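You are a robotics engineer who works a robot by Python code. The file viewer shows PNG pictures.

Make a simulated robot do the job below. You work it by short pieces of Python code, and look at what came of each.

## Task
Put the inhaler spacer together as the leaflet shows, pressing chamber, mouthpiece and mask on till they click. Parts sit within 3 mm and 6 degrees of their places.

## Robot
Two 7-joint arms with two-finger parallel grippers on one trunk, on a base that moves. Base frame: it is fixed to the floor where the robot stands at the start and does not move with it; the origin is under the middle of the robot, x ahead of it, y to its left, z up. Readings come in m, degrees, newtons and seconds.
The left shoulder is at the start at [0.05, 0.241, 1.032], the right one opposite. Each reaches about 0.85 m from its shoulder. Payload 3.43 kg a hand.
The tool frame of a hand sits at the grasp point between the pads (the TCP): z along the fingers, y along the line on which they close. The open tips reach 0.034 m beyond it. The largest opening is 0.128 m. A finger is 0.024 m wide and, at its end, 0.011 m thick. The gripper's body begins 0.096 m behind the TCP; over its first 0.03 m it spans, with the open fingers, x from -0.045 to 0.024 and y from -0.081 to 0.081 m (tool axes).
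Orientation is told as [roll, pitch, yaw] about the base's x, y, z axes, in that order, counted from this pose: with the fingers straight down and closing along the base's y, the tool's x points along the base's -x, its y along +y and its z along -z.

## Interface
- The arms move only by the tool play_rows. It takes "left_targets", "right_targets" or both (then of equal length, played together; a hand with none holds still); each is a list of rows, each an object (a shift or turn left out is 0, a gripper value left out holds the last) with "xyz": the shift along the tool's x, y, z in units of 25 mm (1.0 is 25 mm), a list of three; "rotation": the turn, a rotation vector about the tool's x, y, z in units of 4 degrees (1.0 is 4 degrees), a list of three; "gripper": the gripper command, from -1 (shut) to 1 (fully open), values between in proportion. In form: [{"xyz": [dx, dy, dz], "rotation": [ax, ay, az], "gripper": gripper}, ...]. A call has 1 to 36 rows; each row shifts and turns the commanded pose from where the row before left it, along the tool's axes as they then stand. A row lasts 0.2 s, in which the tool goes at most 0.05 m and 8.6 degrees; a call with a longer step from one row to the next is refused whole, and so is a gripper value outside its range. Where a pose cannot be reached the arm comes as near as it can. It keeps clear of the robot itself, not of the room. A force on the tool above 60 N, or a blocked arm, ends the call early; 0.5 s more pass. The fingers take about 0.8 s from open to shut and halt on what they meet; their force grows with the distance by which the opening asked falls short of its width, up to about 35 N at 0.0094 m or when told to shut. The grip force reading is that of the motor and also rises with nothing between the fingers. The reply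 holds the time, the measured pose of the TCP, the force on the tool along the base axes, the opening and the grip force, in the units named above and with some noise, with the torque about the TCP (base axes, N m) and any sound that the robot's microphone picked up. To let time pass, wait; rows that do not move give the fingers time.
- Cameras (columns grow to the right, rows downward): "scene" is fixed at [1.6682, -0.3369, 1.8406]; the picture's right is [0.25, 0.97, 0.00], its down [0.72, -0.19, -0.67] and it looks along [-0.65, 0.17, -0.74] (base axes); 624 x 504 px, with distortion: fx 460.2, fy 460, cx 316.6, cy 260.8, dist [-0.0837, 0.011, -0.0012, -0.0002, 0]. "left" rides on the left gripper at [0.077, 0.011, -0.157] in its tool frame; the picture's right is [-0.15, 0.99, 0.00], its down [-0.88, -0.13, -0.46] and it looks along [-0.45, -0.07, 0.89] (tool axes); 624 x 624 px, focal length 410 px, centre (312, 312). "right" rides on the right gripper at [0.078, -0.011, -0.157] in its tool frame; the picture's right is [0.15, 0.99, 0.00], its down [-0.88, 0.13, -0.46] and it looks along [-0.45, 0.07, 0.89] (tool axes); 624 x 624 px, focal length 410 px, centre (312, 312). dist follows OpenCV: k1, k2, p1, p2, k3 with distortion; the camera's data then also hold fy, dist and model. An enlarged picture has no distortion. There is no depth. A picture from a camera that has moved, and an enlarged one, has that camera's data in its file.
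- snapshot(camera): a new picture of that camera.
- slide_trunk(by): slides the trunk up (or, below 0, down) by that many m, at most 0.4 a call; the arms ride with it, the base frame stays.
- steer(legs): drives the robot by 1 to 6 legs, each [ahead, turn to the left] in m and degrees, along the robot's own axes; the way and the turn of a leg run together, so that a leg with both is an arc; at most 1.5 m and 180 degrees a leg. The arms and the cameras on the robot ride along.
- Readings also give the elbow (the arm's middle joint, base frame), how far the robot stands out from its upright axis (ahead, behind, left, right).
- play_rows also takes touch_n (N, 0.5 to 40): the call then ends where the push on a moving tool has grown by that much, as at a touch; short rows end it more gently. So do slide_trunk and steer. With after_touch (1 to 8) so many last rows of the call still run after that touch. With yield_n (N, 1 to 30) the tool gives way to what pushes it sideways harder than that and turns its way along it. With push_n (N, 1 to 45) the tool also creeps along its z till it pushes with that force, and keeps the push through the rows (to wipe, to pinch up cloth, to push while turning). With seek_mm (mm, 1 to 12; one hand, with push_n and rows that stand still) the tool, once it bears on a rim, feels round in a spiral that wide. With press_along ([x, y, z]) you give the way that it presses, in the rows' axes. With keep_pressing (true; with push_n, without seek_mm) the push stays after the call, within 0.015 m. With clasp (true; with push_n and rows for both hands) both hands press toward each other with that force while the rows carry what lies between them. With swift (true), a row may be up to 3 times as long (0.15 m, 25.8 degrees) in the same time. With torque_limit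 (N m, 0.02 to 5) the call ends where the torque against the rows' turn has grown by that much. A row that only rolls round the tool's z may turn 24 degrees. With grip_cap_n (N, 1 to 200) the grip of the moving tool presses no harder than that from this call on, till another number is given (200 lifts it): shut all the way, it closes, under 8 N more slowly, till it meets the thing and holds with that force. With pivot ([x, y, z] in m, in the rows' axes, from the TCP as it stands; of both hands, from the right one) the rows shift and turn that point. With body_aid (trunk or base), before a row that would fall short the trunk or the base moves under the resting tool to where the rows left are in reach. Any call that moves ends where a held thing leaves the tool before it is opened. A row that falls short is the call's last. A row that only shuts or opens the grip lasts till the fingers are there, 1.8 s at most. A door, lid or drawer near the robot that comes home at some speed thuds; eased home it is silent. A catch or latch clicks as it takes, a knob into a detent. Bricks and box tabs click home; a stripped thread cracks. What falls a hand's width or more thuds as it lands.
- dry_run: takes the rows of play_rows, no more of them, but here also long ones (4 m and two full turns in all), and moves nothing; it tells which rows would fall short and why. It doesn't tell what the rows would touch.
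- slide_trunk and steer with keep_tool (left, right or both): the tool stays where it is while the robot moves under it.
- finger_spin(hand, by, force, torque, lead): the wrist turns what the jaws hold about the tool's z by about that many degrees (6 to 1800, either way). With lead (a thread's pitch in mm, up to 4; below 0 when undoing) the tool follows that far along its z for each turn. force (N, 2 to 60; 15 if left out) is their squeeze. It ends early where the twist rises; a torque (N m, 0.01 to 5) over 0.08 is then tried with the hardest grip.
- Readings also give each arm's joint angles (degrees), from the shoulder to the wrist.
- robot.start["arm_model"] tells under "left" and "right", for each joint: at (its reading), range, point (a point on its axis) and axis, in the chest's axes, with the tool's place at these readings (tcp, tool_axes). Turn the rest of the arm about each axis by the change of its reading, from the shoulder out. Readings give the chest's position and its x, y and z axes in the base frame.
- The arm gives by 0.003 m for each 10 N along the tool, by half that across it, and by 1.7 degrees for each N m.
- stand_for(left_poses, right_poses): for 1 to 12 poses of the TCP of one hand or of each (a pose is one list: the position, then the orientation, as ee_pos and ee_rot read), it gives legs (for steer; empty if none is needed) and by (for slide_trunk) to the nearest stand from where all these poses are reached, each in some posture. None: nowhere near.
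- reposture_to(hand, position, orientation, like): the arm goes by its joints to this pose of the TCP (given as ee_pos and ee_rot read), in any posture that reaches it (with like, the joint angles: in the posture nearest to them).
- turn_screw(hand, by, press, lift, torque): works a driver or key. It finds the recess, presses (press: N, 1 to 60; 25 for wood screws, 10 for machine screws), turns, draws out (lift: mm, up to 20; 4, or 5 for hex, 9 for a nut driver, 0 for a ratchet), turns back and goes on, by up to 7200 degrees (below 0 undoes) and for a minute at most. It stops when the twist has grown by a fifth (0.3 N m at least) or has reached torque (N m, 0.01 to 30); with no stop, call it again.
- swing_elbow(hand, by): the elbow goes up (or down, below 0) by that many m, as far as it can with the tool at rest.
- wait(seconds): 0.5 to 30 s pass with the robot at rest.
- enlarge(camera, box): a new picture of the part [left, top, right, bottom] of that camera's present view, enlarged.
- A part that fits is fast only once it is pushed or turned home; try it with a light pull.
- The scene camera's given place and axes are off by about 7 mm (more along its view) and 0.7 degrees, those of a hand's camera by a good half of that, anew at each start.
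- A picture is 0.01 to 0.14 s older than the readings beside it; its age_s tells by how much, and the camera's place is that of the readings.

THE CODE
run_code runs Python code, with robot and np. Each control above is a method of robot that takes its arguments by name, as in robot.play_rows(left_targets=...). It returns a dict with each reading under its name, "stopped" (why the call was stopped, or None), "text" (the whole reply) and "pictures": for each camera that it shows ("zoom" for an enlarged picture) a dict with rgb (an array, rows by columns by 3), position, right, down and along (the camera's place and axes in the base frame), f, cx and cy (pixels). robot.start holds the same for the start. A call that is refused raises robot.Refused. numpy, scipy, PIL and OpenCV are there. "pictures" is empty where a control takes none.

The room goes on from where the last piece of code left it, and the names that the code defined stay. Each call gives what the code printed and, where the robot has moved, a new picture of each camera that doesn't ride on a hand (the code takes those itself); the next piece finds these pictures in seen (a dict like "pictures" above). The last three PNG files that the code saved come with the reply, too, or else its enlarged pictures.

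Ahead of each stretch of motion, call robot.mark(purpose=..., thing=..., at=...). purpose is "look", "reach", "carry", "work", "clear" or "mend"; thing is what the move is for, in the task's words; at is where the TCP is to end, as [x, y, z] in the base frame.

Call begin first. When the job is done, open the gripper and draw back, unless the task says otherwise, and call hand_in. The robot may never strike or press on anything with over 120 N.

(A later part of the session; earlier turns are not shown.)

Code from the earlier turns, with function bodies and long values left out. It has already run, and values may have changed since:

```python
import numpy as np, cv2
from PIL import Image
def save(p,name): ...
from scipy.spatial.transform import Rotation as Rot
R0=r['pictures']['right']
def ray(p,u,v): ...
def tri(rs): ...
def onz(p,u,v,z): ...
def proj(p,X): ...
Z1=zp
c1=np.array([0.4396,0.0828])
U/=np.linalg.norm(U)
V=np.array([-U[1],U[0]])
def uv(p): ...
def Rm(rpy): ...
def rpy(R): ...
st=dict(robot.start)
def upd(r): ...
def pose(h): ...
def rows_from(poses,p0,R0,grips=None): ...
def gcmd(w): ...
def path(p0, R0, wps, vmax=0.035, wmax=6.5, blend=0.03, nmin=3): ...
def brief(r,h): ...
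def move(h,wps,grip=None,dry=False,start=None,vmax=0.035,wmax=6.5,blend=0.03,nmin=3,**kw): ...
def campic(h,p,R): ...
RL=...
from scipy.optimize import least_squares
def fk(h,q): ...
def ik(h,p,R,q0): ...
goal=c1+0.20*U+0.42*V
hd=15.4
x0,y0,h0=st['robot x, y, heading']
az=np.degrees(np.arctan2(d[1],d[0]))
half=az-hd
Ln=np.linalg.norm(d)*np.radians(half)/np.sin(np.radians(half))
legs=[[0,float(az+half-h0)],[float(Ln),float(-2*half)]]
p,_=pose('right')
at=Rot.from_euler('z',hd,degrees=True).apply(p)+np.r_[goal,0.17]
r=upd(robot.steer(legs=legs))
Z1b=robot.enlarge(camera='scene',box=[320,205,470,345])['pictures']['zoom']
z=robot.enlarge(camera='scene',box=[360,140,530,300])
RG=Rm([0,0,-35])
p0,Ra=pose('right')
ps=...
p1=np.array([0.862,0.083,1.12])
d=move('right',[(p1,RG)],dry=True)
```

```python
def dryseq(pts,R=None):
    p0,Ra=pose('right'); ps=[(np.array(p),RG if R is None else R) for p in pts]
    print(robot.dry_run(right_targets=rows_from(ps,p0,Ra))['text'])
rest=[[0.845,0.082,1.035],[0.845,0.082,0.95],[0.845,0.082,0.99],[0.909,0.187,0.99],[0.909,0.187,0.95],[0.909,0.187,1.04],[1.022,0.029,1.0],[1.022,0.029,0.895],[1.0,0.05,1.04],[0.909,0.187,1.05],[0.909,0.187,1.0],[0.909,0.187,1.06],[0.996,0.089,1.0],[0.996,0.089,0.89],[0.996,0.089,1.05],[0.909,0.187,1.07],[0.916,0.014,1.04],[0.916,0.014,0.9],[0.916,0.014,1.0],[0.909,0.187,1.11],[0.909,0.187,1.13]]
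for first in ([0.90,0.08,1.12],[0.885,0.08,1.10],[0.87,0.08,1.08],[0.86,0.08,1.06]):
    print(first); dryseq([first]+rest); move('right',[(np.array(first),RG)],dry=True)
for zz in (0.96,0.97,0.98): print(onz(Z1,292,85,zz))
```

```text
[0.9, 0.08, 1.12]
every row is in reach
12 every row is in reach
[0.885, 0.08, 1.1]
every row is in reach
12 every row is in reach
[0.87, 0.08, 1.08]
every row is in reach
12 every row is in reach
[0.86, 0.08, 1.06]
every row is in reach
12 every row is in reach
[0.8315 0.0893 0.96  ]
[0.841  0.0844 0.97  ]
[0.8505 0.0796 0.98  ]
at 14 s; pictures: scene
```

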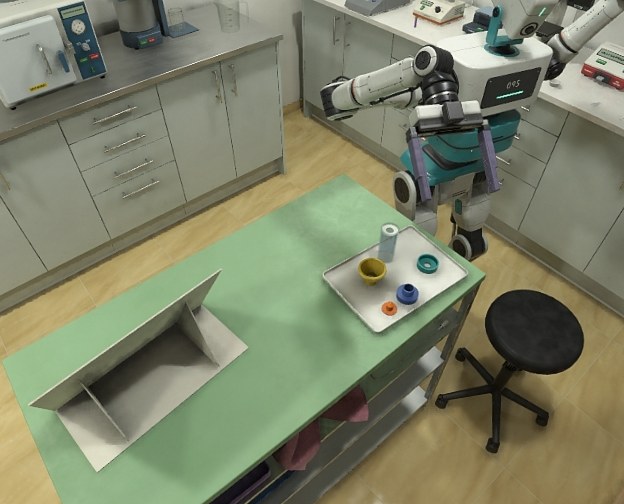

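```python
p1=np.array([0.905,0.085,1.11])
robot.mark(purpose='reach',thing='chamber',at=list(p1))
move('right',[(p1,RG)])
s=robot.snapshot(camera='right'); print(s.keys()); A0=s['pictures']['right']; save(A0,'r.png')
for i in range(4):
    a=robot.snapshot(camera='right')['pictures']['right']; print(a['position'],a['along'],a['right'])
```

```text
stopped: None t 16.6
{'right_ee_pos': [0.9054, 0.0857, 1.1095], 'right_ee_rot': [-0.1, 0.0, -34.9], 'right_contact_force': [-0.4, 0.0, -0.1], 'right_moment': [0.01, 0.03, 0.01], 'right_grip_width': 0.1278, 'right_grip_force': 0.0, 'right_joint angles': [127.9, 84.9, -103.9, 101.0, -81.9, 112.8, -118.3], 'right_elbow': [0.6519, -0.0204, 1.2252]}
dict_keys(['stopped', 'text', 'taken', 'pictures'])
[0.836  0.1194 1.2654] [ 0.4075 -0.2036 -0.8902] [ 0.4451  0.8955 -0.0011]
[0.836  0.1194 1.2654] [ 0.4075 -0.2036 -0.8902] [ 0.4451  0.8955 -0.0011]
[0.836  0.1194 1.2654] [ 0.4075 -0.2036 -0.8902] [ 0.4451  0.8955 -0.0011]
[0.836  0.1194 1.2654] [ 0.4075 -0.2036 -0.8902] [ 0.4451  0.8955 -0.0011]
at 17 s; pictures: scene, r.png
```

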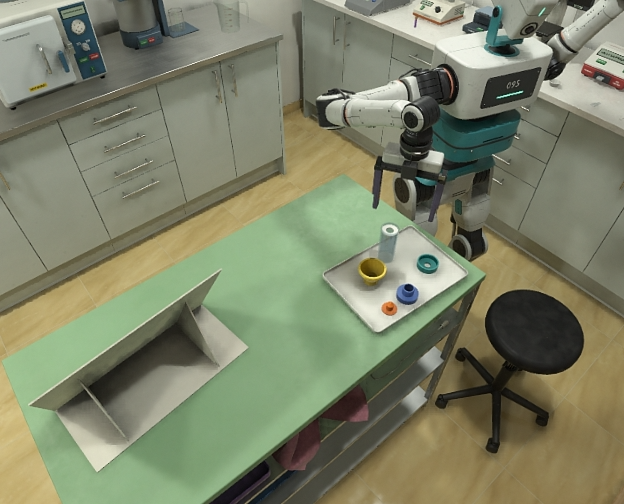

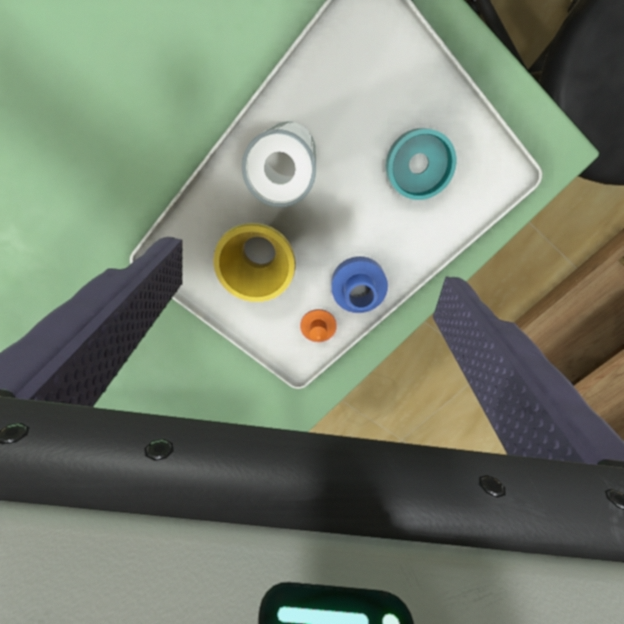

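```python
def zoomat(cam,u,v,h):
    b=[int(round(u-h)),int(round(v-h)),int(round(u+h)),int(round(v+h))]
    W,H=(624,504) if cam=='scene' else (624,624)
    b=[max(b[0],0),max(b[1],0),min(b[2],W),min(b[3],H)]
    p=dict(robot.enlarge(camera=cam,box=b)['pictures']['zoom']); p['cam']=cam; p['tcp']=pose('right'); return p
HA={n:zoomat('right',*a) for n,a in dict(chamber=(280,165,54),teal=(421,164,52),mask=(255,262,52),blue=(360,285,52),orange=(318,326,52)).items()}
SA={n:zoomat('scene',*a) for n,a in dict(chamber=(388,243,42),teal=(427,264,42),mask=(372,272,42),blue=(407,294,42),orange=(389,308,42)).items()}
print({k:v for k,v in HA['chamber'].items() if k!='rgb'}); print({k:v for k,v in SA['chamber'].items() if k!='rgb'})
Image.fromarray(np.vstack([np.hstack([HA['chamber']['rgb'],HA['teal']['rgb']]),np.hstack([HA['mask']['rgb'],HA['blue']['rgb']])])).save('h.png')
Image.fromarray(np.vstack([np.hstack([SA['chamber']['rgb'],SA['teal']['rgb']]),np.hstack([SA['mask']['rgb'],SA['blue']['rgb']])])).save('s.png')
save(HA['orange'],'o.png')
```

```text
{'position': array([0.836 , 0.1194, 1.2654]), 'right': array([ 0.4451,  0.8955, -0.0011]), 'down': array([ 0.7974, -0.3958,  0.4556]), 'along': array([ 0.4075, -0.2036, -0.8902]), 'f': 2369.6, 'cx': 496.9, 'cy': 1161.3, 'age_s': 0.022, 'cam': 'right', 'tcp': (array([0.9054, 0.0857, 1.1095]), array([[-0.8202,  0.5721, -0.001 ],
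       [ 0.5721,  0.8202, -0.0014],
       [ 0.    , -0.0017, -1.    ]]))}
{'position': array([ 1.6682, -0.3369,  1.8406]), 'right': array([0.2501, 0.9682, 0.    ]), 'down': array([ 0.7181, -0.1855, -0.6708]), 'along': array([-0.6494,  0.1678, -0.7417]), 'f': 2737.2, 'cx': -115.0, 'cy': 358.0, 'age_s': 0.014, 'cam': 'scene', 'tcp': (array([0.9054, 0.0857, 1.1095]), array([[-0.8202,  0.5721, -0.001 ],
       [ 0.5721,  0.8202, -0.0014],
       [ 0.    , -0.0017, -1.    ]]))}
at 17 s; pictures: h.png, s.png, o.png
```

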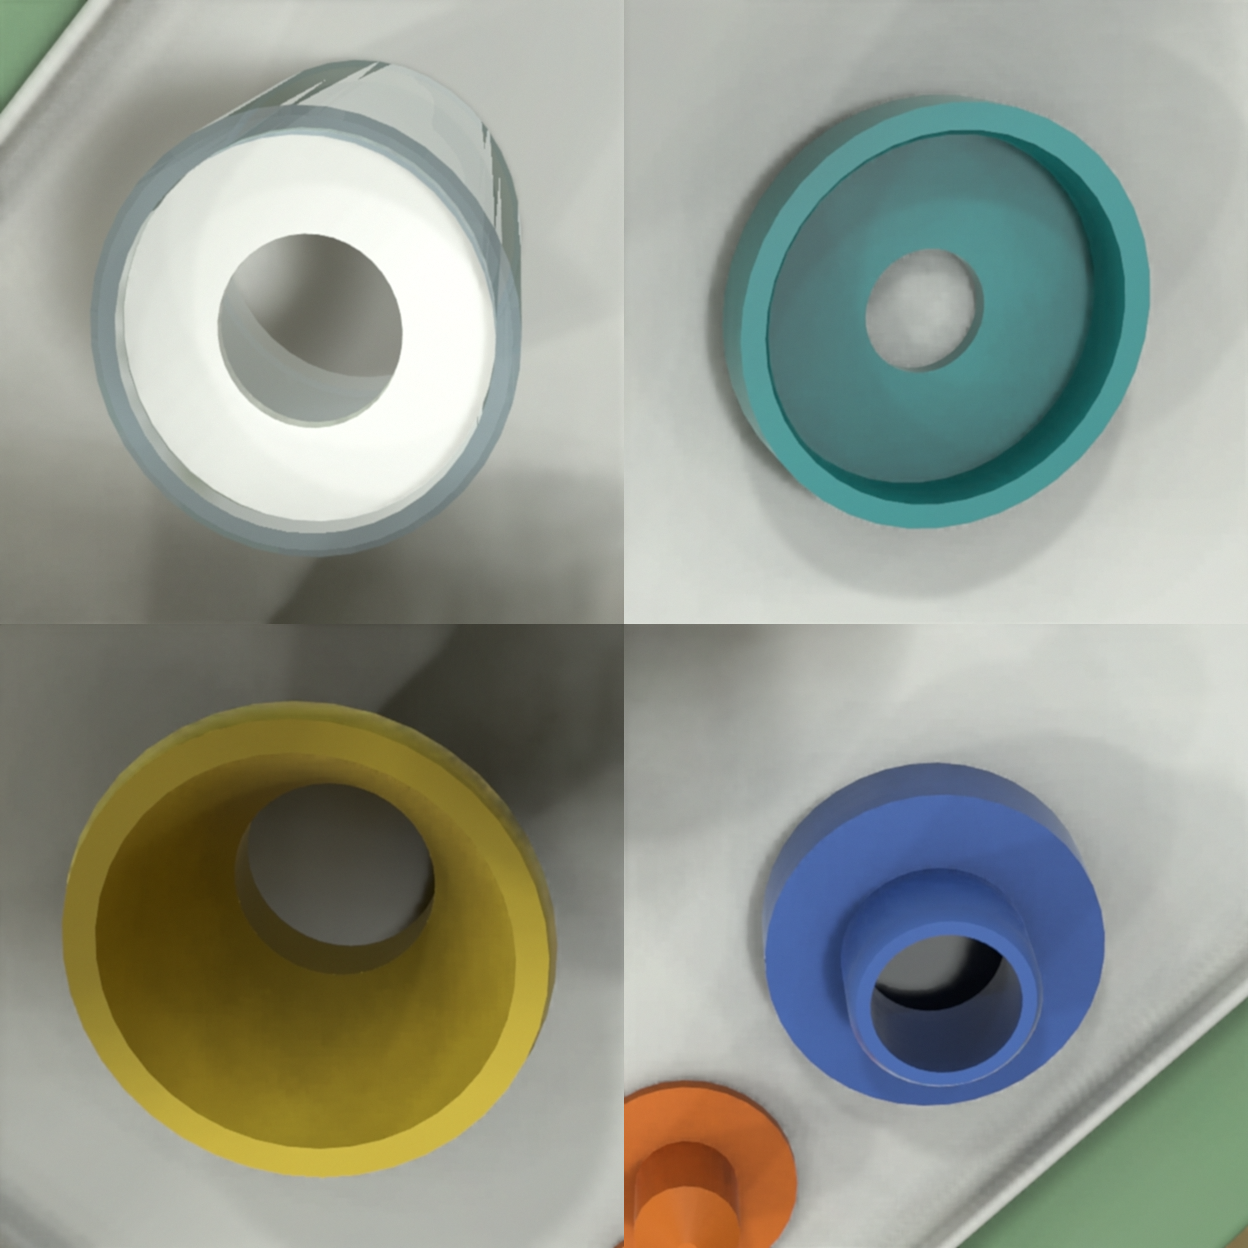

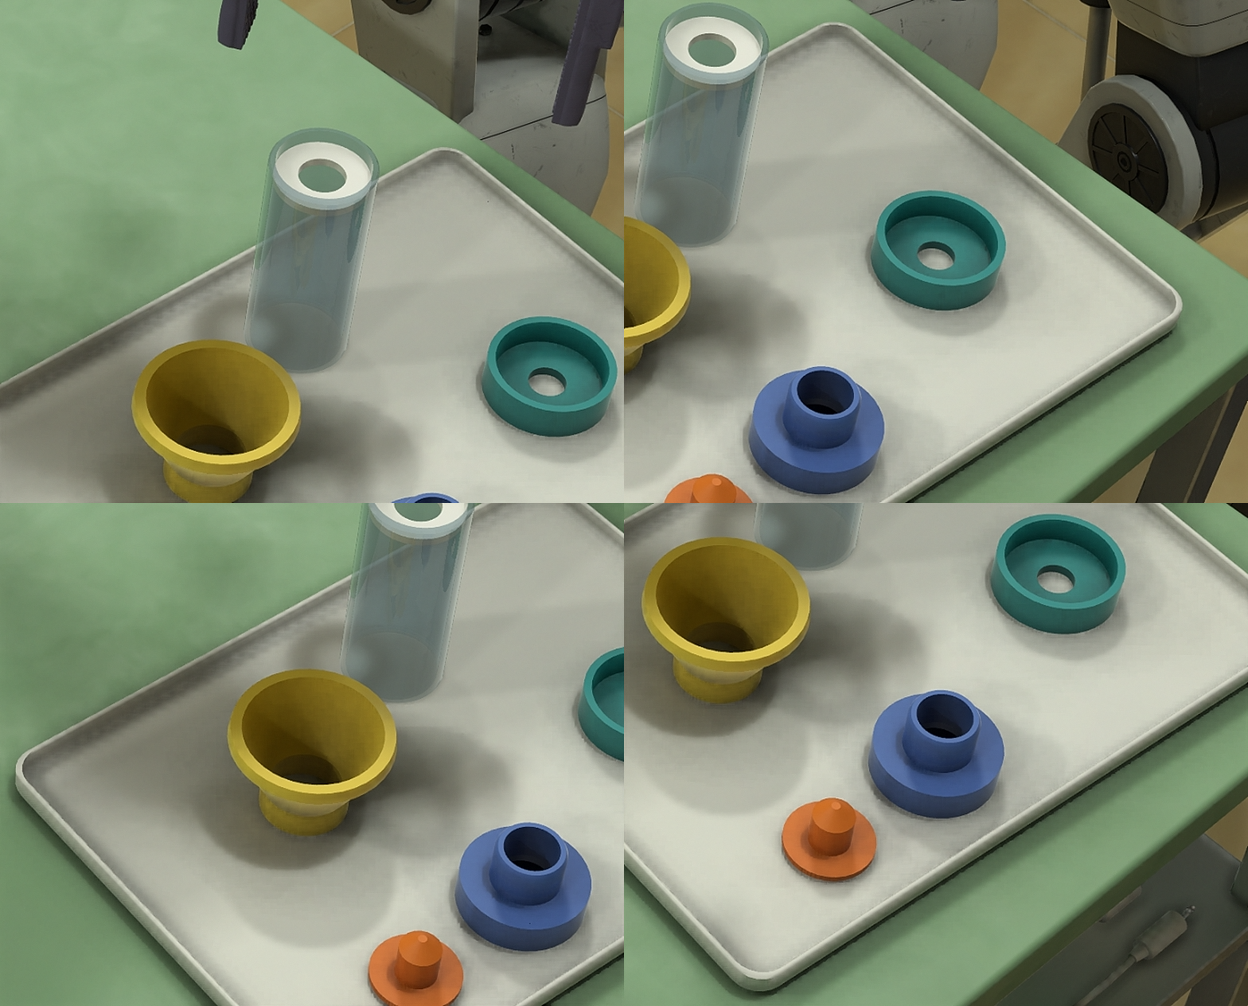

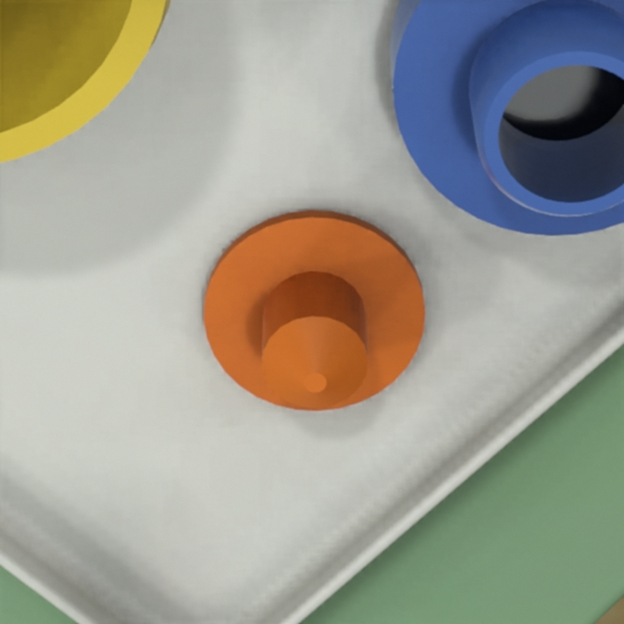

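```python
from scipy.ndimage import map_coordinates, gaussian_filter
def circ(c,r,th,ax=None):
    e1,e2=np.array([1.,0,0]),np.array([0,1.,0])
    if ax is not None:
        ax=np.array(ax)/np.linalg.norm(ax); e1=e1-ax*(e1@ax); e1/=np.linalg.norm(e1); e2=np.cross(ax,e1)
    return np.array(c)+r*(np.cos(th)[:,None]*e1+np.sin(th)[:,None]*e2)
def back(p,uvs,z):
    uvs=np.asarray(uvs,float); d=p['along']+((uvs[:,0]-p['cx'])/p['f'])[:,None]*p['right']+((uvs[:,1]-p['cy'])/p['f'])[:,None]*p['down']
    return p['position']+d*((z-p['position'][2])/d[:,2])[:,None]
def cfit(P,r=None):
    P=P[:,:2]; s=np.linalg.lstsq(np.c_[2*P,np.ones(len(P))],(P**2).sum(1),rcond=None)[0]; x=np.r_[s[:2],np.sqrt(s[2]+s[0]**2+s[1]**2)]
    if len(P)>3:
        x=least_squares(lambda x:(np.linalg.norm(P-x[:2],axis=1)-(x[2] if r is None else r))*1e3,x,loss='cauchy',f_scale=0.12).x
    return x
def edges(p,c,r,th,w,minG=2.0,ax=None):
    im=gaussian_filter(p['rgb'].astype(float),(0.8,0.8,0))
    q=proj(p,circ(c,r,th,ax)); t=proj(p,circ(c,r,th+1e-3,ax))-q; n=np.c_[t[:,1],-t[:,0]]; n/=np.linalg.norm(n,axis=1)[:,None]
    s=np.arange(-w-.5,w+.51,.25); X=q[:,None]+s[None,:,None]*n[:,None]
    v=np.stack([map_coordinates(im[...,k],[X[...,1]-.5,X[...,0]-.5],order=3,mode='nearest') for k in range(3)],-1)
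    g=np.linalg.norm(np.gradient(v,.25,axis=1),axis=-1); i=g.argmax(1); E=q+s[i][:,None]*n
    ok=(i>0)&(i<len(s)-1)&(g.max(1)>minG)&(E.min(1)>3)&(E[:,0]<im.shape[1]-3)&(E[:,1]<im.shape[0]-3)
    return E[ok]
def trace(p,seeds,z,off=(0,0),arc=False,w=3):
    sd=np.array(seeds,float)-off; B=back(p,sd,z); x=cfit(B)
    for ww in (w,2):
        if arc:
            a=np.unwrap(np.arctan2(B[:,1]-x[1],B[:,0]-x[0])); th=np.linspace(a[0],a[-1],50)
        else: th=np.linspace(0,2*np.pi,120,endpoint=False)
        E=edges(p,[x[0],x[1],z],x[2],th,ww); x=cfit(back(p,E,z))
    return E,x
OBS=[]  # (view id, picture, placement, circle, edge points)
def add(vid,p,part,cn,seeds,h,off=(0,0),arc=False,w=3):
    E,x=trace(p,seeds,0.859+h,off,arc,w); OBS.append((vid,p,part,cn,E)); CIR.setdefault(cn,[h,x[2]]); POS.setdefault(part,x[:2].copy()); print(vid,cn,len(E),x)
CIR={};POS={}
p=HA['chamber']
add('A',p,'chamber','c_hole',[(308,233),(402,330),(312,428),(218,328)],.11)
add('A',p,'chamber','c_out',[(200,133),(92,325),(310,556),(521,335)],.115,arc=True)
add('A',p,'chamber','c_bot',[(300,75),(365,60),(440,80),(488,125)],0,arc=True)
p=HA['teal'];o=(624,0)
add('A',p,'teal','t_out',[(965,101),(1150,290),(920,528),(800,478)],.02,o,arc=True)
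add('A',p,'teal','t_in',[(766,335),(1125,290),(960,131),(920,504)],.02,o)
add('A',p,'teal','t_hole',[(885,362),(865,315),(930,248),(962,258)],.004,o,arc=True)
p=HA['mask'];o=(0,624)
add('A',p,'mask','m_out',[(63,935),(320,1177),(549,960),(290,719)],.055,o)
add('A',p,'mask','m_in',[(96,935),(320,1147),(516,960),(295,752)],.055,o)
add('A',p,'mask','m_neck',[(235,875),(340,974),(435,880),(330,783)],.018,o)
p=HA['blue'];o=(624,624)
add('A',p,'blue','b_out',[(766,960),(925,1105),(1105,940),(945,795)],.016,o)
add('A',p,'blue','b_bore',[(870,1005),(945,1072),(1023,1000),(950,935)],.036,o)
add('A',p,'blue','b_bot',[(810,822),(850,790),(940,763),(1030,792)],0,o,arc=True)
p=HA['orange']
add('A',p,'orange','o_out',[(203,312),(315,410),(425,315),(315,217)],.003)
add('A',p,'orange','o_stem',[(266,345),(315,316),(362,342)],.02,arc=True)
p=SA['chamber']
add('S',p,'chamber','c_hole',[(298,176),(322,159),(346,176),(322,192)],.11,w=2)
add('S',p,'chamber','c_out',[(268,160),(323,128),(379,162)],.115,arc=True,w=2)
add('S',p,'chamber','c_bot',[(282,370),(302,372),(330,364),(346,346)],0,arc=True,w=2)
p=SA['teal'];o=(624,0)
add('S',p,'teal','t_out',[(876,236),(938,190),(1005,240),(942,285)],.02,o,w=2)
add('S',p,'teal','t_in',[(884,236),(938,196),(997,240),(942,279)],.02,o,w=2)
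add('S',p,'teal','t_bot',[(885,288),(940,310),(988,293)],0,o,arc=True)
add('S',p,'teal','t_hole',[(918,258),(936,269),(953,260)],.004,o,arc=True,w=2)
p=SA['mask'];o=(0,503)
add('S',p,'mask','m_out',[(229,725),(312,669),(396,725)],.055,o,arc=True,w=2)
add('S',p,'mask','m_in',[(240,730),(312,677),(385,732),(312,784)],.055,o,w=2)
add('S',p,'mask','m_bot',[(264,815),(305,834),(343,815)],0,o,arc=True)
p=SA['blue'];o=(624,503)
add('S',p,'blue','b_out',[(900,700),(871,743),(938,795),(1004,745),(985,710)],.016,o,arc=True,w=2)
add('S',p,'blue','b_bore',[(913,716),(942,694),(972,716),(942,738)],.036,o,w=2)
add('S',p,'blue','b_bot',[(880,792),(938,817),(990,794)],0,o,arc=True)
add('S',p,'orange','o_out',[(808,805),(782,838),(829,876),(876,838),(858,810)],.003,o,arc=True,w=2)
add('S',p,'orange','o_stem',[(811,822),(831,834),(852,823)],.02,o,arc=True,w=2)
def corr(p,vid,cs,ch,nz):
    q=dict(p)
    if p['cam']=='scene': dR=Rot.from_rotvec(cs[3:]).as_matrix(); dt=cs[:3]
    else:
        T=p['tcp'][1]; n=nz.get(vid,np.zeros(6)); dR=Rot.from_rotvec(T@ch[3:]+n[3:]).as_matrix(); dt=T@ch[:3]+n[:3]+np.cross(n[3:],p['position']-p['tcp'][0])
    q['position']=p['position']+dt
    for k in('right','down','along'): q[k]=dR@p[k]
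    return q
CAL=dict(cs=np.zeros(6),ch=np.zeros(6),zt=0.859,nz={})
def bundle(ztprior=None,verbose=True):
    parts=list(POS);cn=list(CIR);vs=sorted({o[0] for o in OBS if o[1]['cam']!='scene'})
    def unpack(x):
        i=13;P={k:x[i+2*j:i+2*j+2] for j,k in enumerate(parts)};i+=2*len(parts)
        C={k:x[i+2*j:i+2*j+2] for j,k in enumerate(cn)};i+=2*len(cn)
        N={k:x[i+6*j:i+6*j+6] for j,k in enumerate(vs)}
        return x[:6],x[6:12],x[12],P,C,N
    def res(x,each=False):
        cs,ch,zt,P,C,N=unpack(x);out=[]
        for vid,p,part,c,E in OBS:
            q=corr(p,vid,cs,ch,N);B=back(q,E,zt+C[c][0]+ZOFF.get(part,0)); e=(np.linalg.norm(B[:,:2]-P[part],axis=1)-C[c][1])*1e3
            if each: print(vid,part,c,np.median(e).round(2),np.median(abs(e)).round(2))
            sg=0.5 if p['cam']=='scene' else 0.2; e=e/sg; out.append(np.sign(e)*np.sqrt(np.log1p(e*e)))
        out+=[cs[:3]/.006,cs[3:]/np.radians(.5),ch[:3]/.003,ch[3:]/np.radians(.3)]
        out+=[[C[k][0]/1e-5 if k.endswith('_bot') else (C[k][0]-CIR[k][0])/.02] for k in cn]
        for k in vs: out+=[N[k][:3]/.0003,N[k][3:]/np.radians(.05)]
        if ztprior: out.append([(zt-ztprior[0])/ztprior[1]])
        return np.concatenate(out)
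    x=np.r_[CAL['cs'],CAL['ch'],CAL['zt'],np.concatenate([POS[k] for k in parts]),np.concatenate([CIR[k] for k in cn]),np.concatenate([CAL['nz'].get(k,np.zeros(6)) for k in vs])]
    s=least_squares(res,x,x_scale=1e-3,max_nfev=40); cs,ch,zt,P,C,N=unpack(s.x); sd=np.sqrt(np.diag(np.linalg.pinv(s.jac.T@s.jac)))
    if verbose: res(s.x,True)
    CAL.update(cs=cs,ch=ch,zt=zt,nz=N); POS.update(P); CIR.update({k:list(v) for k,v in C.items()})
    print('scene',cs[:3]*1e3,np.degrees(cs[3:]),'hand',ch[:3]*1e3,np.degrees(ch[3:]),'sd',sd[6:9]*1e3,np.degrees(sd[9:12]),'zt',zt,sd[12])
    print(POS); print({k:(np.array(v)*1e3).round(2) for k,v in CIR.items()}); print({k:np.r_[v[:3]*1e3,np.degrees(v[3:])].round(2) for k,v in N.items()})
ZOFF={}
bundle()
```

```text
A c_hole 120 [0.8624 0.081  0.011 ]
A c_out 50 [0.8625 0.0809 0.0253]
A c_bot 48 [0.8627 0.0816 0.0253]
A t_out 50 [0.9253 0.185  0.0302]
A t_in 120 [0.9253 0.1849 0.0265]
A t_hole 50 [0.9259 0.1855 0.0091]
A m_out 115 [0.931  0.0128 0.0368]
A m_in 118 [0.9311 0.0128 0.0318]
A m_neck 119 [0.9313 0.0127 0.0165]
A b_out 120 [1.0119 0.0869 0.0293]
A b_bore 120 [1.012  0.0867 0.0126]
A b_bot 50 [1.012  0.0869 0.0294]
A o_out 112 [1.0405 0.0254 0.0207]
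A o_stem 50 [1.0406 0.0252 0.0096]
S c_hole 120 [0.8462 0.0819 0.011 ]
S c_out 50 [0.8451 0.0825 0.0253]
S c_bot 45 [0.8444 0.0828 0.0251]
S t_out 120 [0.9086 0.1852 0.0303]
S t_in 120 [0.9086 0.1852 0.0266]
S t_bot 50 [0.9073 0.1861 0.0302]
S t_hole 48 [0.9064 0.1868 0.009 ]
S m_out 49 [0.9194 0.0111 0.0371]
S m_in 120 [0.9195 0.0111 0.0321]
S m_bot 50 [0.9159 0.0128 0.0206]
S b_out 50 [0.9946 0.0888 0.0293]
S b_bore 120 [0.9944 0.0889 0.0126]
S b_bot 50 [0.9948 0.0886 0.0291]
S o_out 49 [1.023  0.0278 0.0207]
S o_stem 49 [1.0228 0.028  0.0097]
A chamber c_hole 0.0 0.01
A chamber c_out -0.01 0.02
A chamber c_bot 0.0 0.04
A teal t_out 0.0 0.04
A teal t_in -0.0 0.02
A teal t_hole 0.01 0.03
A mask m_out -0.01 0.03
A mask m_in -0.0 0.03
A mask m_neck 0.0 0.03
A blue b_out -0.0 0.03
A blue b_bore 0.0 0.02
A blue b_bot -0.02 0.03
A orange o_out -0.0 0.03
A orange o_stem 0.0 0.02
S chamber c_hole -0.0 0.04
S chamber c_out 0.04 0.06
S chamber c_bot -0.03 0.15
S teal t_out -0.0 0.05
S teal t_in -0.01 0.04
S teal t_bot -0.01 0.03
S teal t_hole -0.01 0.02
S mask m_out 0.02 0.03
S mask m_in -0.01 0.03
S mask m_bot -0.02 0.05
S blue b_out 0.0 0.05
S blue b_bore -0.0 0.05
S blue b_bot 0.11 0.11
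S orange o_out 2.95 9.37
S orange o_stem 0.63 2.0
scene [-3.8481  0.5846 -4.4156] [-0.0485 -0.2905 -0.3458] hand [-0.9278  0.5486 -1.1207] [ 0.339  -0.3059 -0.1807] sd [2.9211 2.7848 2.7862] [0.0574 0.0725 0.2202] zt 0.8683456318690457 0.004156893295011461
{'chamber': array([0.8635, 0.0793]), 'teal': array([0.9251, 0.181 ]), 'mask': array([0.9324, 0.0107]), 'blue': array([1.0101, 0.0849]), 'orange': array([1.0446, 0.0216])}
{'c_hole': array([106.94,  10.83]), 'c_out': array([112.91,  24.76]), 'c_bot': array([ 0.  , 24.45]), 't_out': array([17.69, 29.72]), 't_in': array([17.72, 26.08]), 't_hole': array([4.81, 8.87]), 'm_out': array([49.45, 36.66]), 'm_in': array([49.53, 31.66]), 'm_neck': array([14.02, 16.39]), 'b_out': array([15.75, 28.75]), 'b_bore': array([35.62, 12.3 ]), 'b_bot': array([-0.  , 28.72]), 'o_out': array([-8.88, 20.99]), 'o_stem': array([8.25, 9.58]), 't_bot': array([-0.  , 29.83]), 'm_bot': array([-0.  , 20.39])}
{'A': array([ 0.01, -0.  ,  0.01, -0.01, -0.  ,  0.  ])}
at 17 s; pictures: none, as the robot has not moved
```

```python
def bundle(ztprior=None,verbose=False):
    parts=list(POS);cn=list(CIR);vs=sorted({o[0] for o in OBS if o[1]['cam']!='scene'})
    def unpack(x):
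        x=x*1e-3
        i=13;P={k:x[i+2*j:i+2*j+2] for j,k in enumerate(parts)};i+=2*len(parts)
        C={k:x[i+2*j:i+2*j+2] for j,k in enumerate(cn)};i+=2*len(cn)
        N={k:x[i+6*j:i+6*j+6] for j,k in enumerate(vs)}
        return x[:6],x[6:12],x[12],P,C,N
    def res(x,mode,each=False):
        cs,ch,zt,P,C,N=unpack(x);out=[]
        for vid,p,part,c,E in OBS:
            q=corr(p,vid,cs,ch,N);B=back(q,E[::2],zt+C[c][0]+ZOFF.get(part,0)); e=(np.linalg.norm(B[:,:2]-P[part],axis=1)-C[c][1])*1e3
            if each and (verbose or np.median(abs(e))>.1): print(vid,part,c,np.median(e).round(2),np.median(abs(e)).round(2))
            sg=0.3 if p['cam']=='scene' else 0.15; e=e/sg; out.append(e if mode==0 else np.sign(e)*np.sqrt(np.log1p(e*e)))
        out+=[cs[:3]/.008,cs[3:]/np.radians(.5),ch[:3]/.003,ch[3:]/np.radians(.3)]
        out+=[[C[k][0]/1e-5 if k.endswith('_bot') else (C[k][0]-CIR[k][0])/.05 for k in cn]]
        for k in vs: out+=[N[k][:3]/.0003,N[k][3:]/np.radians(.05)]
        if ztprior: out.append([(zt-ztprior[0])/ztprior[1]])
        return np.concatenate(out)
    x=1e3*np.r_[CAL['cs'],CAL['ch'],CAL['zt'],np.concatenate([POS[k] for k in parts]),np.concatenate([CIR[k] for k in cn]),np.concatenate([CAL['nz'].get(k,np.zeros(6)) for k in vs])]
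    for mode in (0,1):
        s=least_squares(res,x,args=(mode,),max_nfev=15); x=s.x
    cs,ch,zt,P,C,N=unpack(x); sd=1e-3*np.sqrt(np.diag(np.linalg.pinv(s.jac.T@s.jac))); res(x,1,True)
    CAL.update(cs=cs,ch=ch,zt=zt,nz=N); POS.update(P); CIR.update({k:list(v) for k,v in C.items()})
    print('scene',cs[:3]*1e3,np.degrees(cs[3:]),'\nhand',ch[:3]*1e3,np.degrees(ch[3:]),'sd',sd[6:9]*1e3,np.degrees(sd[9:12]),'\nzt',zt,sd[12])
    print(POS); print({k:(np.array(v)*1e3).round(2).tolist() for k,v in CIR.items()}); print({k:np.r_[v[:3]*1e3,np.degrees(v[3:])].round(2).tolist() for k,v in N.items()})
bundle()
# finger tips in the hand camera
F0=zoomat('right',165,265,52);F1=zoomat('right',460,305,52)
Image.fromarray(np.hstack([F0['rgb'],F1['rgb']])).save('f.png')
```

```text
S chamber c_bot -0.05 0.15
scene [-3.0824 -0.2208 -3.9185] [-0.0558 -0.2911 -0.3607] 
hand [-0.3974  0.3212 -0.5705] [ 0.3421 -0.3071 -0.1691] sd [2.95   2.8513 2.8657] [0.0581 0.0713 0.2319] 
zt 0.8670542701533132 0.004618104222500556
{'chamber': array([0.8629, 0.0794]), 'teal': array([0.9247, 0.1812]), 'mask': array([0.9319, 0.0106]), 'blue': array([1.0098, 0.0849]), 'orange': array([1.0379, 0.0245])}
{'c_hole': [107.15, 10.85], 'c_out': [113.13, 24.8], 'c_bot': [0.0, 24.49], 't_out': [17.71, 29.75], 't_in': [17.74, 26.13], 't_hole': [4.84, 8.89], 'm_out': [49.57, 36.72], 'm_in': [49.65, 31.71], 'm_neck': [14.09, 16.42], 'b_out': [15.79, 28.81], 'b_bore': [35.71, 12.33], 'b_bot': [-0.0, 28.77], 'o_out': [3.95, 20.37], 'o_stem': [20.9, 9.44], 't_bot': [-0.0, 29.87], 'm_bot': [-0.0, 20.43]}
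{'A': [0.01, 0.0, 0.01, -0.01, -0.0, 0.0]}
at 17 s; pictures: f.png
```

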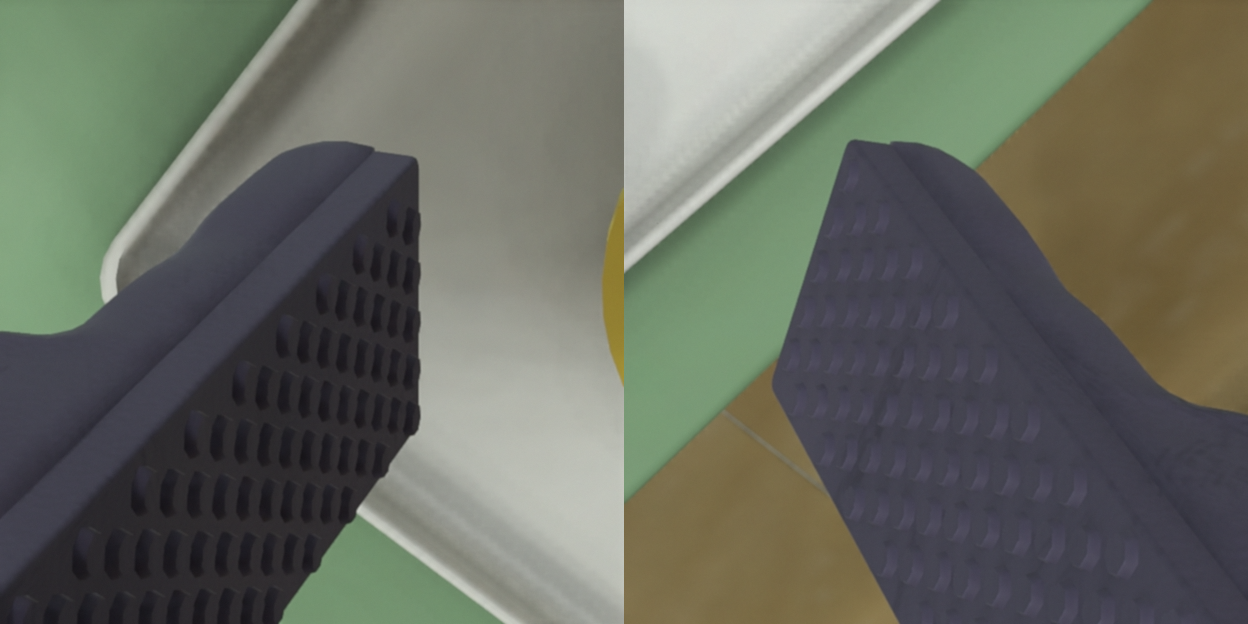

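```python
def tipres(x):
    ch=np.r_[x[:3],CAL['ch'][3:]]; out=[]
    for p,uvv,sx,sy in [(F0,(417,157),1,-1),(F0,(417,434),-1,-1),(F1,(226,139),1,1),(F1,(148,385),-1,1)]:
        q=corr(p,None,None,ch,{}); X=p['tcp'][0]+p['tcp'][1]@np.array([sx*x[3],sy*0.0642,0.034]); out+=list(proj(q,X)-uvv)
    return np.array(out)
s=least_squares(tipres,[0,0,0,0.012],x_scale=1e-3); print(s.x*1e3,s.fun)
for p,(t,R) in [(F0,F0['tcp']),(R0,(np.array(robot.start['right_ee_pos']),Rm(robot.start['right_ee_rot']))),(RL,(np.array([0.5196, -0.5004, 1.1291]),Rm([0.1, -53.6, -12.9])))]:
    print(R.T@(p['position']-t),R.T@p['along'],R.T@p['right'])
```

```text
[ 2.5211  0.8746  2.1734 11.7932] [ 1.851  -4.1036 -0.0772 -8.9215  0.7574  4.7374 -2.7492  8.7935]
[ 0.0762 -0.0123 -0.1559] [-0.4507  0.0677  0.8901] [ 0.1473  0.9891 -0.0006]
[ 0.0759 -0.0133 -0.1565] [-0.4487  0.0668  0.8912] [ 0.1454  0.9893 -0.0009]
[ 0.077  -0.0115 -0.1543] [-0.4512  0.0658  0.89  ] [0.1461 0.9893 0.0009]
at 17 s; pictures: none, as the robot has not moved
```

```python
pc=np.array([0.8612,0.0815,1.035])
robot.mark(purpose='reach',thing='chamber',at=list(pc))
move('right',[(pc,RG)],grip=0.085,start=(p1,RG),vmax=0.03)
B0=robot.snapshot(camera='right')['pictures']['right']; save(B0,'r.png')
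def shots(full,items,cam='right',hmin=52):
    out={}
    for n,(c,r) in items.items():
        q=proj(full,circ(c,r,np.linspace(0,6.28,24))); m=(q.min(0)+q.max(0))/2; h=max(hmin,(q.max(0)-q.min(0)).max()/2+8)
        if 0<m[0]<624 and 0<m[1]<450: out[n]=zoomat(cam,m[0],m[1],h)
    return out
zt=CAL['zt']
HB=shots(B0,dict(chamber=(np.r_[POS['chamber'],zt+.113],.027),teal=(np.r_[POS['teal'],zt+.018],.03),mask=(np.r_[POS['mask'],zt+.05],.037),blue=(np.r_[POS['blue'],zt+.02],.03),orange=(np.r_[POS['orange'],zt+.01],.02)))
print(list(HB))
```

```text
stopped: None t 18.1
{'right_ee_pos': [0.8606, 0.0822, 1.0361], 'right_ee_rot': [-0.2, -0.1, -34.8], 'right_contact_force': [-0.5, 0.1, -0.8], 'right_moment': [-0.01, -0.02, -0.02], 'right_grip_width': 0.0849, 'right_grip_force': 0.0, 'right_joint angles': [129.3, 97.8, -112.2, 114.7, -87.6, 107.4, -117.4], 'right_elbow': [0.5989, -0.0316, 1.1786]}
['chamber', 'teal', 'mask', 'blue', 'orange']
at 18 s; pictures: scene, r.png
```

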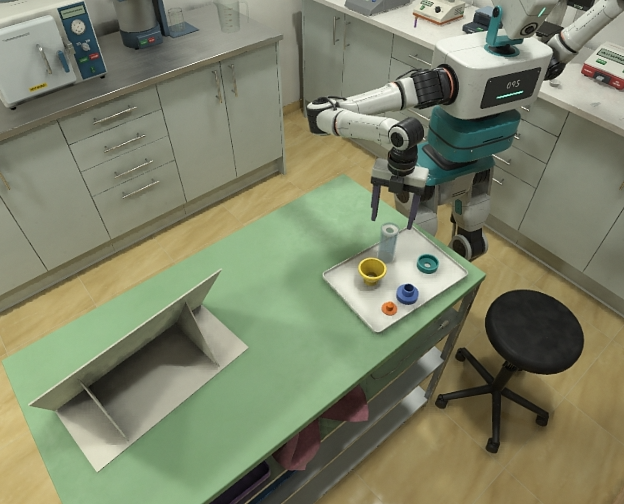

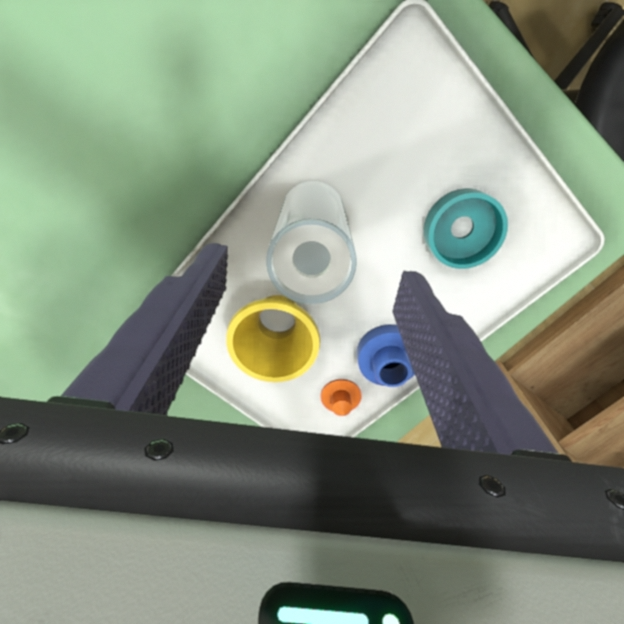

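```python
TH=np.linspace(0,2*np.pi,120,endpoint=False)
def find(p,names,xy,z0,rng=0.005,draw=None,vid=None):
    q=corr(p,vid,CAL['cs'],CAL['ch'],CAL['nz'])
    im=gaussian_filter(p['rgb'].astype(float),(2,2,0)); gy,gx=np.gradient(im,axis=(0,1)); G=np.sqrt(np.sqrt((gx**2+gy**2).sum(-1)))
    X=np.concatenate([circ([0,0,z0+CIR[n][0]],CIR[n][1],TH[::2]) for n in names]); best=(-1,)
    for dx in np.arange(-rng,rng+1e-9,.00025):
        for dy in np.arange(-rng,rng+1e-9,.00025):
            u=proj(q,X+[xy[0]+dx,xy[1]+dy,0]); s=map_coordinates(G,[u[:,1]-.5,u[:,0]-.5],order=1).mean()
            if s>best[0]: best=(s,xy[0]+dx,xy[1]+dy)
    out={}; img=p['rgb'].copy()
    for n in names:
        x=np.r_[best[1:],CIR[n][1]]; z=z0+CIR[n][0]
        for w in ((5,2) if p['cam']!='scene' else (2,2)):
            E=edges(q,[x[0],x[1],z],x[2],TH,w,minG=1.5); x=cfit(back(q,E,z))
        e=np.linalg.norm(back(q,E,z)[:,:2]-x[:2],axis=1)-x[2]; E=E[abs(e)<.00025]; out[n]=(E,x)
        print(' ',n,len(E),x,'r ratio',round(x[2]/CIR[n][1],4))
        for u in E: cv2.circle(img,(int(u[0]),int(u[1])),1,(255,0,0),-1)
    p['dbg']=img
    return out
USE=dict(chamber=['c_hole','c_out'],teal=['t_in','t_out'],mask=['m_in','m_out'],blue=['b_bore','b_out'],orange=['o_out'])
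for n in HB:
    for c,(E,x) in find(HB[n],USE[n],POS[n],CAL['zt']).items(): OBS.append(('B',HB[n],n,c,E))
Image.fromarray(np.vstack([np.hstack([HB['chamber']['dbg'],HB['teal']['dbg']]),np.hstack([HB['mask']['dbg'],HB['blue']['dbg']])])).save('h.png')
import inspect
TIPS=[(F0,(417,157),1,-1),(F0,(417,434),-1,-1),(F1,(226,139),1,1),(F1,(148,385),-1,1)]
# nominal camera in the tool frame
CN=dict(position=np.array([0.0777,-0.0115,-0.1568]),along=np.array([-0.4502,0.0668,0.8904]),right=np.array([0.1463,0.9892,0.0]))
CN['along']/=np.linalg.norm(CN['along']); CN['right']-=CN['along']*(CN['along']@CN['right']); CN['right']/=np.linalg.norm(CN['right']); CN['down']=np.cross(CN['along'],CN['right']); print(CN)
t,R=HB['chamber']['tcp']; print(R.T@(B0['position']-t),R.T@B0['along'],R.T@B0['right'])
bundle()
```

```text
c_hole 116 [0.862  0.08   0.0109] r ratio 1.0062
  c_out 118 [0.862  0.08   0.0249] r ratio 1.0045
  t_in 120 [0.9237 0.1821 0.0262] r ratio 1.0031
  t_out 118 [0.9237 0.1821 0.0298] r ratio 1.0031
  m_in 120 [0.9312 0.0111 0.0318] r ratio 1.0035
  m_out 117 [0.9312 0.0111 0.0369] r ratio 1.0038
  b_bore 120 [1.0093 0.0857 0.0123] r ratio 1.002
  b_out 80 [1.0092 0.0857 0.0289] r ratio 1.004
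  o_out 98 [1.0374 0.0251 0.0204] r ratio 1.0026
{'position': array([ 0.0777, -0.0115, -0.1568]), 'along': array([-0.4502,  0.0668,  0.8904]), 'right': array([ 0.1464,  0.9892, -0.0002]), 'down': array([-0.8808,  0.1303, -0.4551])}
[ 0.0776 -0.0115 -0.156 ] [-0.4512  0.0676  0.8899] [ 0.1478  0.989  -0.0002]
S chamber c_bot -0.09 0.16
S blue b_bot 0.11 0.11
scene [-6.1755 -1.3999 -3.9595] [-0.0483 -0.324  -0.5133] 
hand [-0.6483  0.6801 -0.4907] [ 0.3438 -0.2313 -0.0099] sd [2.8587 2.8454 2.8291] [0.0442 0.0529 0.2137] 
zt 0.867667428250165 0.0033598217293973882
{'chamber': array([0.8623, 0.08  ]), 'teal': array([0.9242, 0.1816]), 'mask': array([0.931 , 0.0112]), 'blue': array([1.009 , 0.0852]), 'orange': array([1.0368, 0.0248])}
{'c_hole': [107.03, 10.85], 'c_out': [112.95, 24.79], 'c_bot': [0.0, 24.57], 't_out': [17.56, 29.74], 't_in': [17.6, 26.12], 't_hole': [4.71, 8.89], 'm_out': [49.42, 36.68], 'm_in': [49.5, 31.67], 'm_neck': [13.89, 16.4], 'b_out': [15.65, 28.78], 'b_bore': [35.58, 12.3], 'b_bot': [-0.0, 28.79], 'o_out': [3.79, 20.33], 'o_stem': [20.75, 9.42], 't_bot': [-0.0, 29.93], 'm_bot': [-0.0, 20.49]}
{'A': [-0.59, 0.32, 0.36, -0.02, -0.01, 0.02], 'B': [0.6, -0.32, -0.35, 0.01, 0.01, -0.02]}
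at 18 s; pictures: h.png
```

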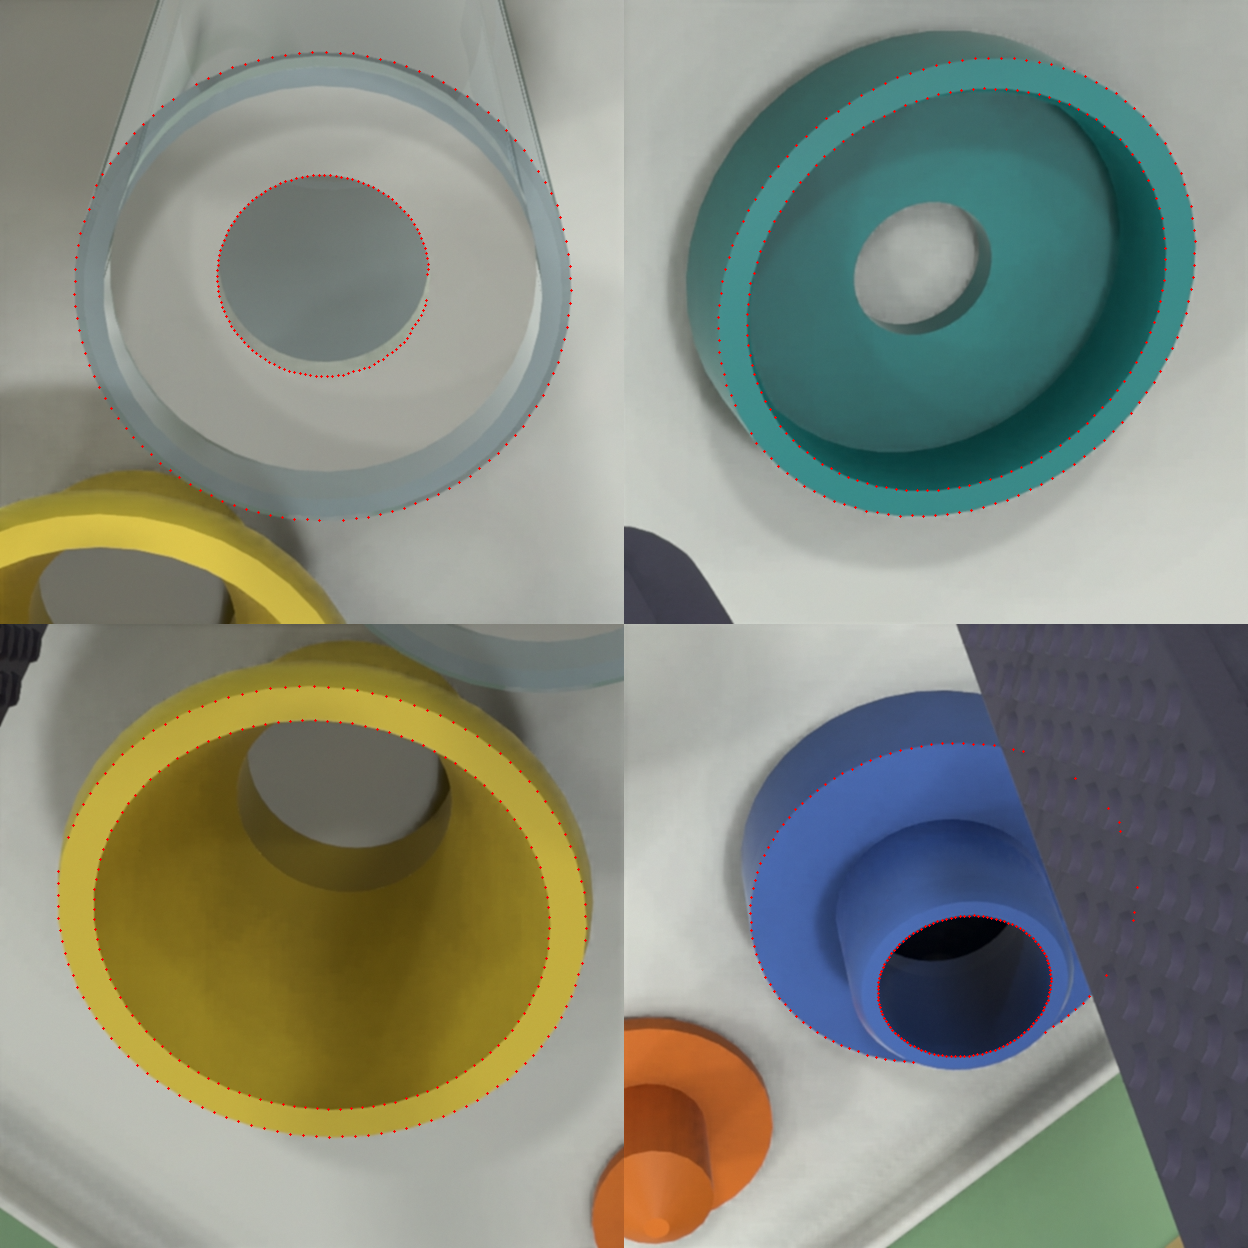

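```python
def toolcam(p,ch):
    dR=Rot.from_rotvec(ch[3:]).as_matrix(); q=dict(p); q['position']=CN['position']+ch[:3]
    for k in('right','down','along'): q[k]=dR@CN[k]
    return q
def tipres(ch):
    return np.concatenate([proj(toolcam(p,ch),np.array([sx*0.0118,sy*0.0642,0.034]))-uvv for p,uvv,sx,sy in TIPS])/4
def bundle(ztprior=None,verbose=False):
    parts=list(POS);cn=list(CIR);vs=sorted({o[0] for o in OBS if o[1]['cam']!='scene'})
    def unpack(x):
        x=x*1e-3
        i=13;P={k:x[i+2*j:i+2*j+2] for j,k in enumerate(parts)};i+=2*len(parts)
        C={k:x[i+2*j:i+2*j+2] for j,k in enumerate(cn)};i+=2*len(cn)
        N={k:x[i+6*j:i+6*j+6] for j,k in enumerate(vs)}
        return x[:6],x[6:12],x[12],P,C,N
    def res(x,mode,each=False):
        cs,ch,zt,P,C,N=unpack(x);out=[tipres(ch)]
        for vid,p,part,c,E in OBS:
            q=corr(p,vid,cs,ch,N);B=back(q,E[::2],zt+C[c][0]+ZOFF.get(part,0)); e=(np.linalg.norm(B[:,:2]-P[part],axis=1)-C[c][1])*1e3
            if each and (verbose or np.median(abs(e))>.1): print(vid,part,c,np.median(e).round(2),np.median(abs(e)).round(2))
            sg=0.3 if p['cam']=='scene' else 0.15; e=e/sg; out.append(e if mode==0 else np.sign(e)*np.sqrt(np.log1p(e*e)))
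        out+=[cs[:3]/.008,cs[3:]/np.radians(.5),ch[:3]/.003,ch[3:]/np.radians(.3)]
        out+=[[C[k][0]/1e-5 if k.endswith('_bot') else (C[k][0]-CIR[k][0])/.05 for k in cn]]
        for k in vs: out+=[N[k][:3]/.0006,N[k][3:]/np.radians(.07)]
        if ztprior: out.append([(zt-ztprior[0])/ztprior[1]])
        return np.concatenate(out)
    x=1e3*np.r_[CAL['cs'],CAL['ch'],CAL['zt'],np.concatenate([POS[k] for k in parts]),np.concatenate([CIR[k] for k in cn]),np.concatenate([CAL['nz'].get(k,np.zeros(6)) for k in vs])]
    for mode in (0,1):
        s=least_squares(res,x,args=(mode,),max_nfev=12); x=s.x
    cs,ch,zt,P,C,N=unpack(x); sd=1e-3*np.sqrt(np.diag(np.linalg.pinv(s.jac.T@s.jac))); res(x,1,True)
    CAL.update(cs=cs,ch=ch,zt=zt,nz=N); POS.update(P); CIR.update({k:list(v) for k,v in C.items()})
    print('scene',cs[:3]*1e3,np.degrees(cs[3:]),'\nhand',ch[:3]*1e3,np.degrees(ch[3:]),'sd',sd[6:9]*1e3,np.degrees(sd[9:12]),'\nzt',zt,sd[12],'tips',tipres(ch)*4)
    print(POS); print({k:(np.array(v)*1e3).round(2).tolist() for k,v in CIR.items()}); print({k:np.r_[v[:3]*1e3,np.degrees(v[3:])].round(2).tolist() for k,v in N.items()})
bundle()
```

```text
S chamber c_bot -0.08 0.17
S blue b_bot 0.11 0.11
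scene [-6.8131 -3.7261 -6.2157] [-0.0578 -0.3104 -0.6776] 
hand [0.7955 0.6956 2.8436] [ 0.3297 -0.2469  0.1724] sd [0.3189 0.3378 0.4838] [0.0553 0.0625 0.1293] 
zt 0.8637384603153544 0.0021843685011148097 tips [ 0.576   0.5907  0.5509 -4.3207  0.1949 -0.8135 -1.4273  4.2396]
{'chamber': array([0.8612, 0.0806]), 'teal': array([0.9235, 0.1822]), 'mask': array([0.9298, 0.0114]), 'blue': array([1.0082, 0.0854]), 'orange': array([1.0359, 0.0248])}
{'c_hole': [107.24, 10.87], 'c_out': [113.18, 24.83], 'c_bot': [0.0, 24.57], 't_out': [17.64, 29.79], 't_in': [17.68, 26.16], 't_hole': [4.76, 8.9], 'm_out': [49.54, 36.75], 'm_in': [49.63, 31.73], 'm_neck': [13.99, 16.43], 'b_out': [15.72, 28.83], 'b_bore': [35.68, 12.32], 'b_bot': [-0.0, 28.82], 'o_out': [3.85, 20.37], 'o_stem': [20.84, 9.44], 't_bot': [-0.0, 29.95], 'm_bot': [-0.0, 20.5]}
{'A': [-0.56, 0.28, 0.45, -0.03, -0.01, 0.03], 'B': [0.6, -0.25, -0.42, -0.0, 0.01, -0.01]}
at 18 s; pictures: none, as the robot has not moved
```

```python
def camtcp(p,vid=None):
    Rc=np.c_[p['right'],p['down'],p['along']]@np.c_[CN['right'],CN['down'],CN['along']].T; Rc=Rot.from_matrix(Rc).as_matrix()
    t=p['position']-Rc@CN['position']; n=CAL['nz'].get(vid,np.zeros(6))
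    return t+n[:3],Rot.from_rotvec(n[3:]).as_matrix()@Rc
t,R=camtcp(B0,'B'); print(t,rpy(R))
zt=CAL['zt']; g=np.r_[POS['chamber'],0.963]
robot.mark(purpose='reach',thing='chamber',at=list(g))
move('right',[(g,RG)],start=(t,R),vmax=0.025)
C0=robot.snapshot(camera='right')['pictures']['right']
HC=shots(C0,dict(chamber=(np.r_[POS['chamber'],zt+.113],.027),teal=(np.r_[POS['teal'],zt+.018],.03)))
f=find(HC['chamber'],USE['chamber'],POS['chamber'],zt); t,R=camtcp(C0); off=R.T@(np.r_[f['c_hole'][1][:2],t[2]]-t); print(t,rpy(R),off)
if np.abs(off).max()<0.002:
    r=upd(robot.play_rows(right_targets=[{'gripper':-1}])); brief(r,'right')
C1=robot.snapshot(camera='right')['pictures']['right']; save(C1,'r.png')
HC1=shots(C1,dict(chamber=(np.r_[POS['chamber'],zt+.113],.027),teal=(np.r_[POS['teal'],zt+.018],.03)))
f1=find(HC1['chamber'],USE['chamber'],POS['chamber'],zt)
SC1=zoomat('scene',388,243,42)
Image.fromarray(np.hstack([HC['chamber']['dbg'],HC1['chamber']['dbg']])).save('h.png'); save(SC1,'s.png')
```

```text
[0.8615 0.0819 1.035 ] [ -0.1984  -0.1588 -34.729 ]
stopped: None t 19.4
{'right_ee_pos': [0.862, 0.081, 0.9625], 'right_ee_rot': [0.3, 0.1, -35.3], 'right_contact_force': [0.6, -0.1, 0.0], 'right_moment': [0.0, 0.0, 0.0], 'right_grip_width': 0.0849, 'right_grip_force': 0.0, 'right_joint angles': [121.2, 100.3, -117.9, 115.7, -93.4, 94.8, -118.6], 'right_elbow': [0.5827, -0.0348, 1.1742]}
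  c_hole 117 [0.8611 0.0817 0.0108] r ratio 0.9964
  c_out 111 [0.8611 0.0816 0.0247] r ratio 0.9957
[0.8622 0.0809 0.9621] [  0.1255   0.163  -35.4019] [ 0.0014 -0.      0.    ]
stopped: None t 20.6
{'right_ee_pos': [0.8621, 0.081, 0.9625], 'right_ee_rot': [0.3, 0.1, -35.3], 'right_contact_force': [0.3, 0.7, 0.2], 'right_mean force': [-0.11, 0.13, 0.01], 'right_moment': [0.02, 0.02, 0.02], 'right_grip_width': 0.0487, 'right_grip_force': 34.8, 'right_joint angles': [121.1, 100.3, -117.8, 115.7, -93.4, 94.8, -118.6], 'right_elbow': [0.5827, -0.0348, 1.1742]}
  c_hole 118 [0.8611 0.0817 0.0108] r ratio 0.997
  c_out 103 [0.8611 0.0817 0.0247] r ratio 0.9961
at 21 s; pictures: scene, r.png, h.png, s.png
```

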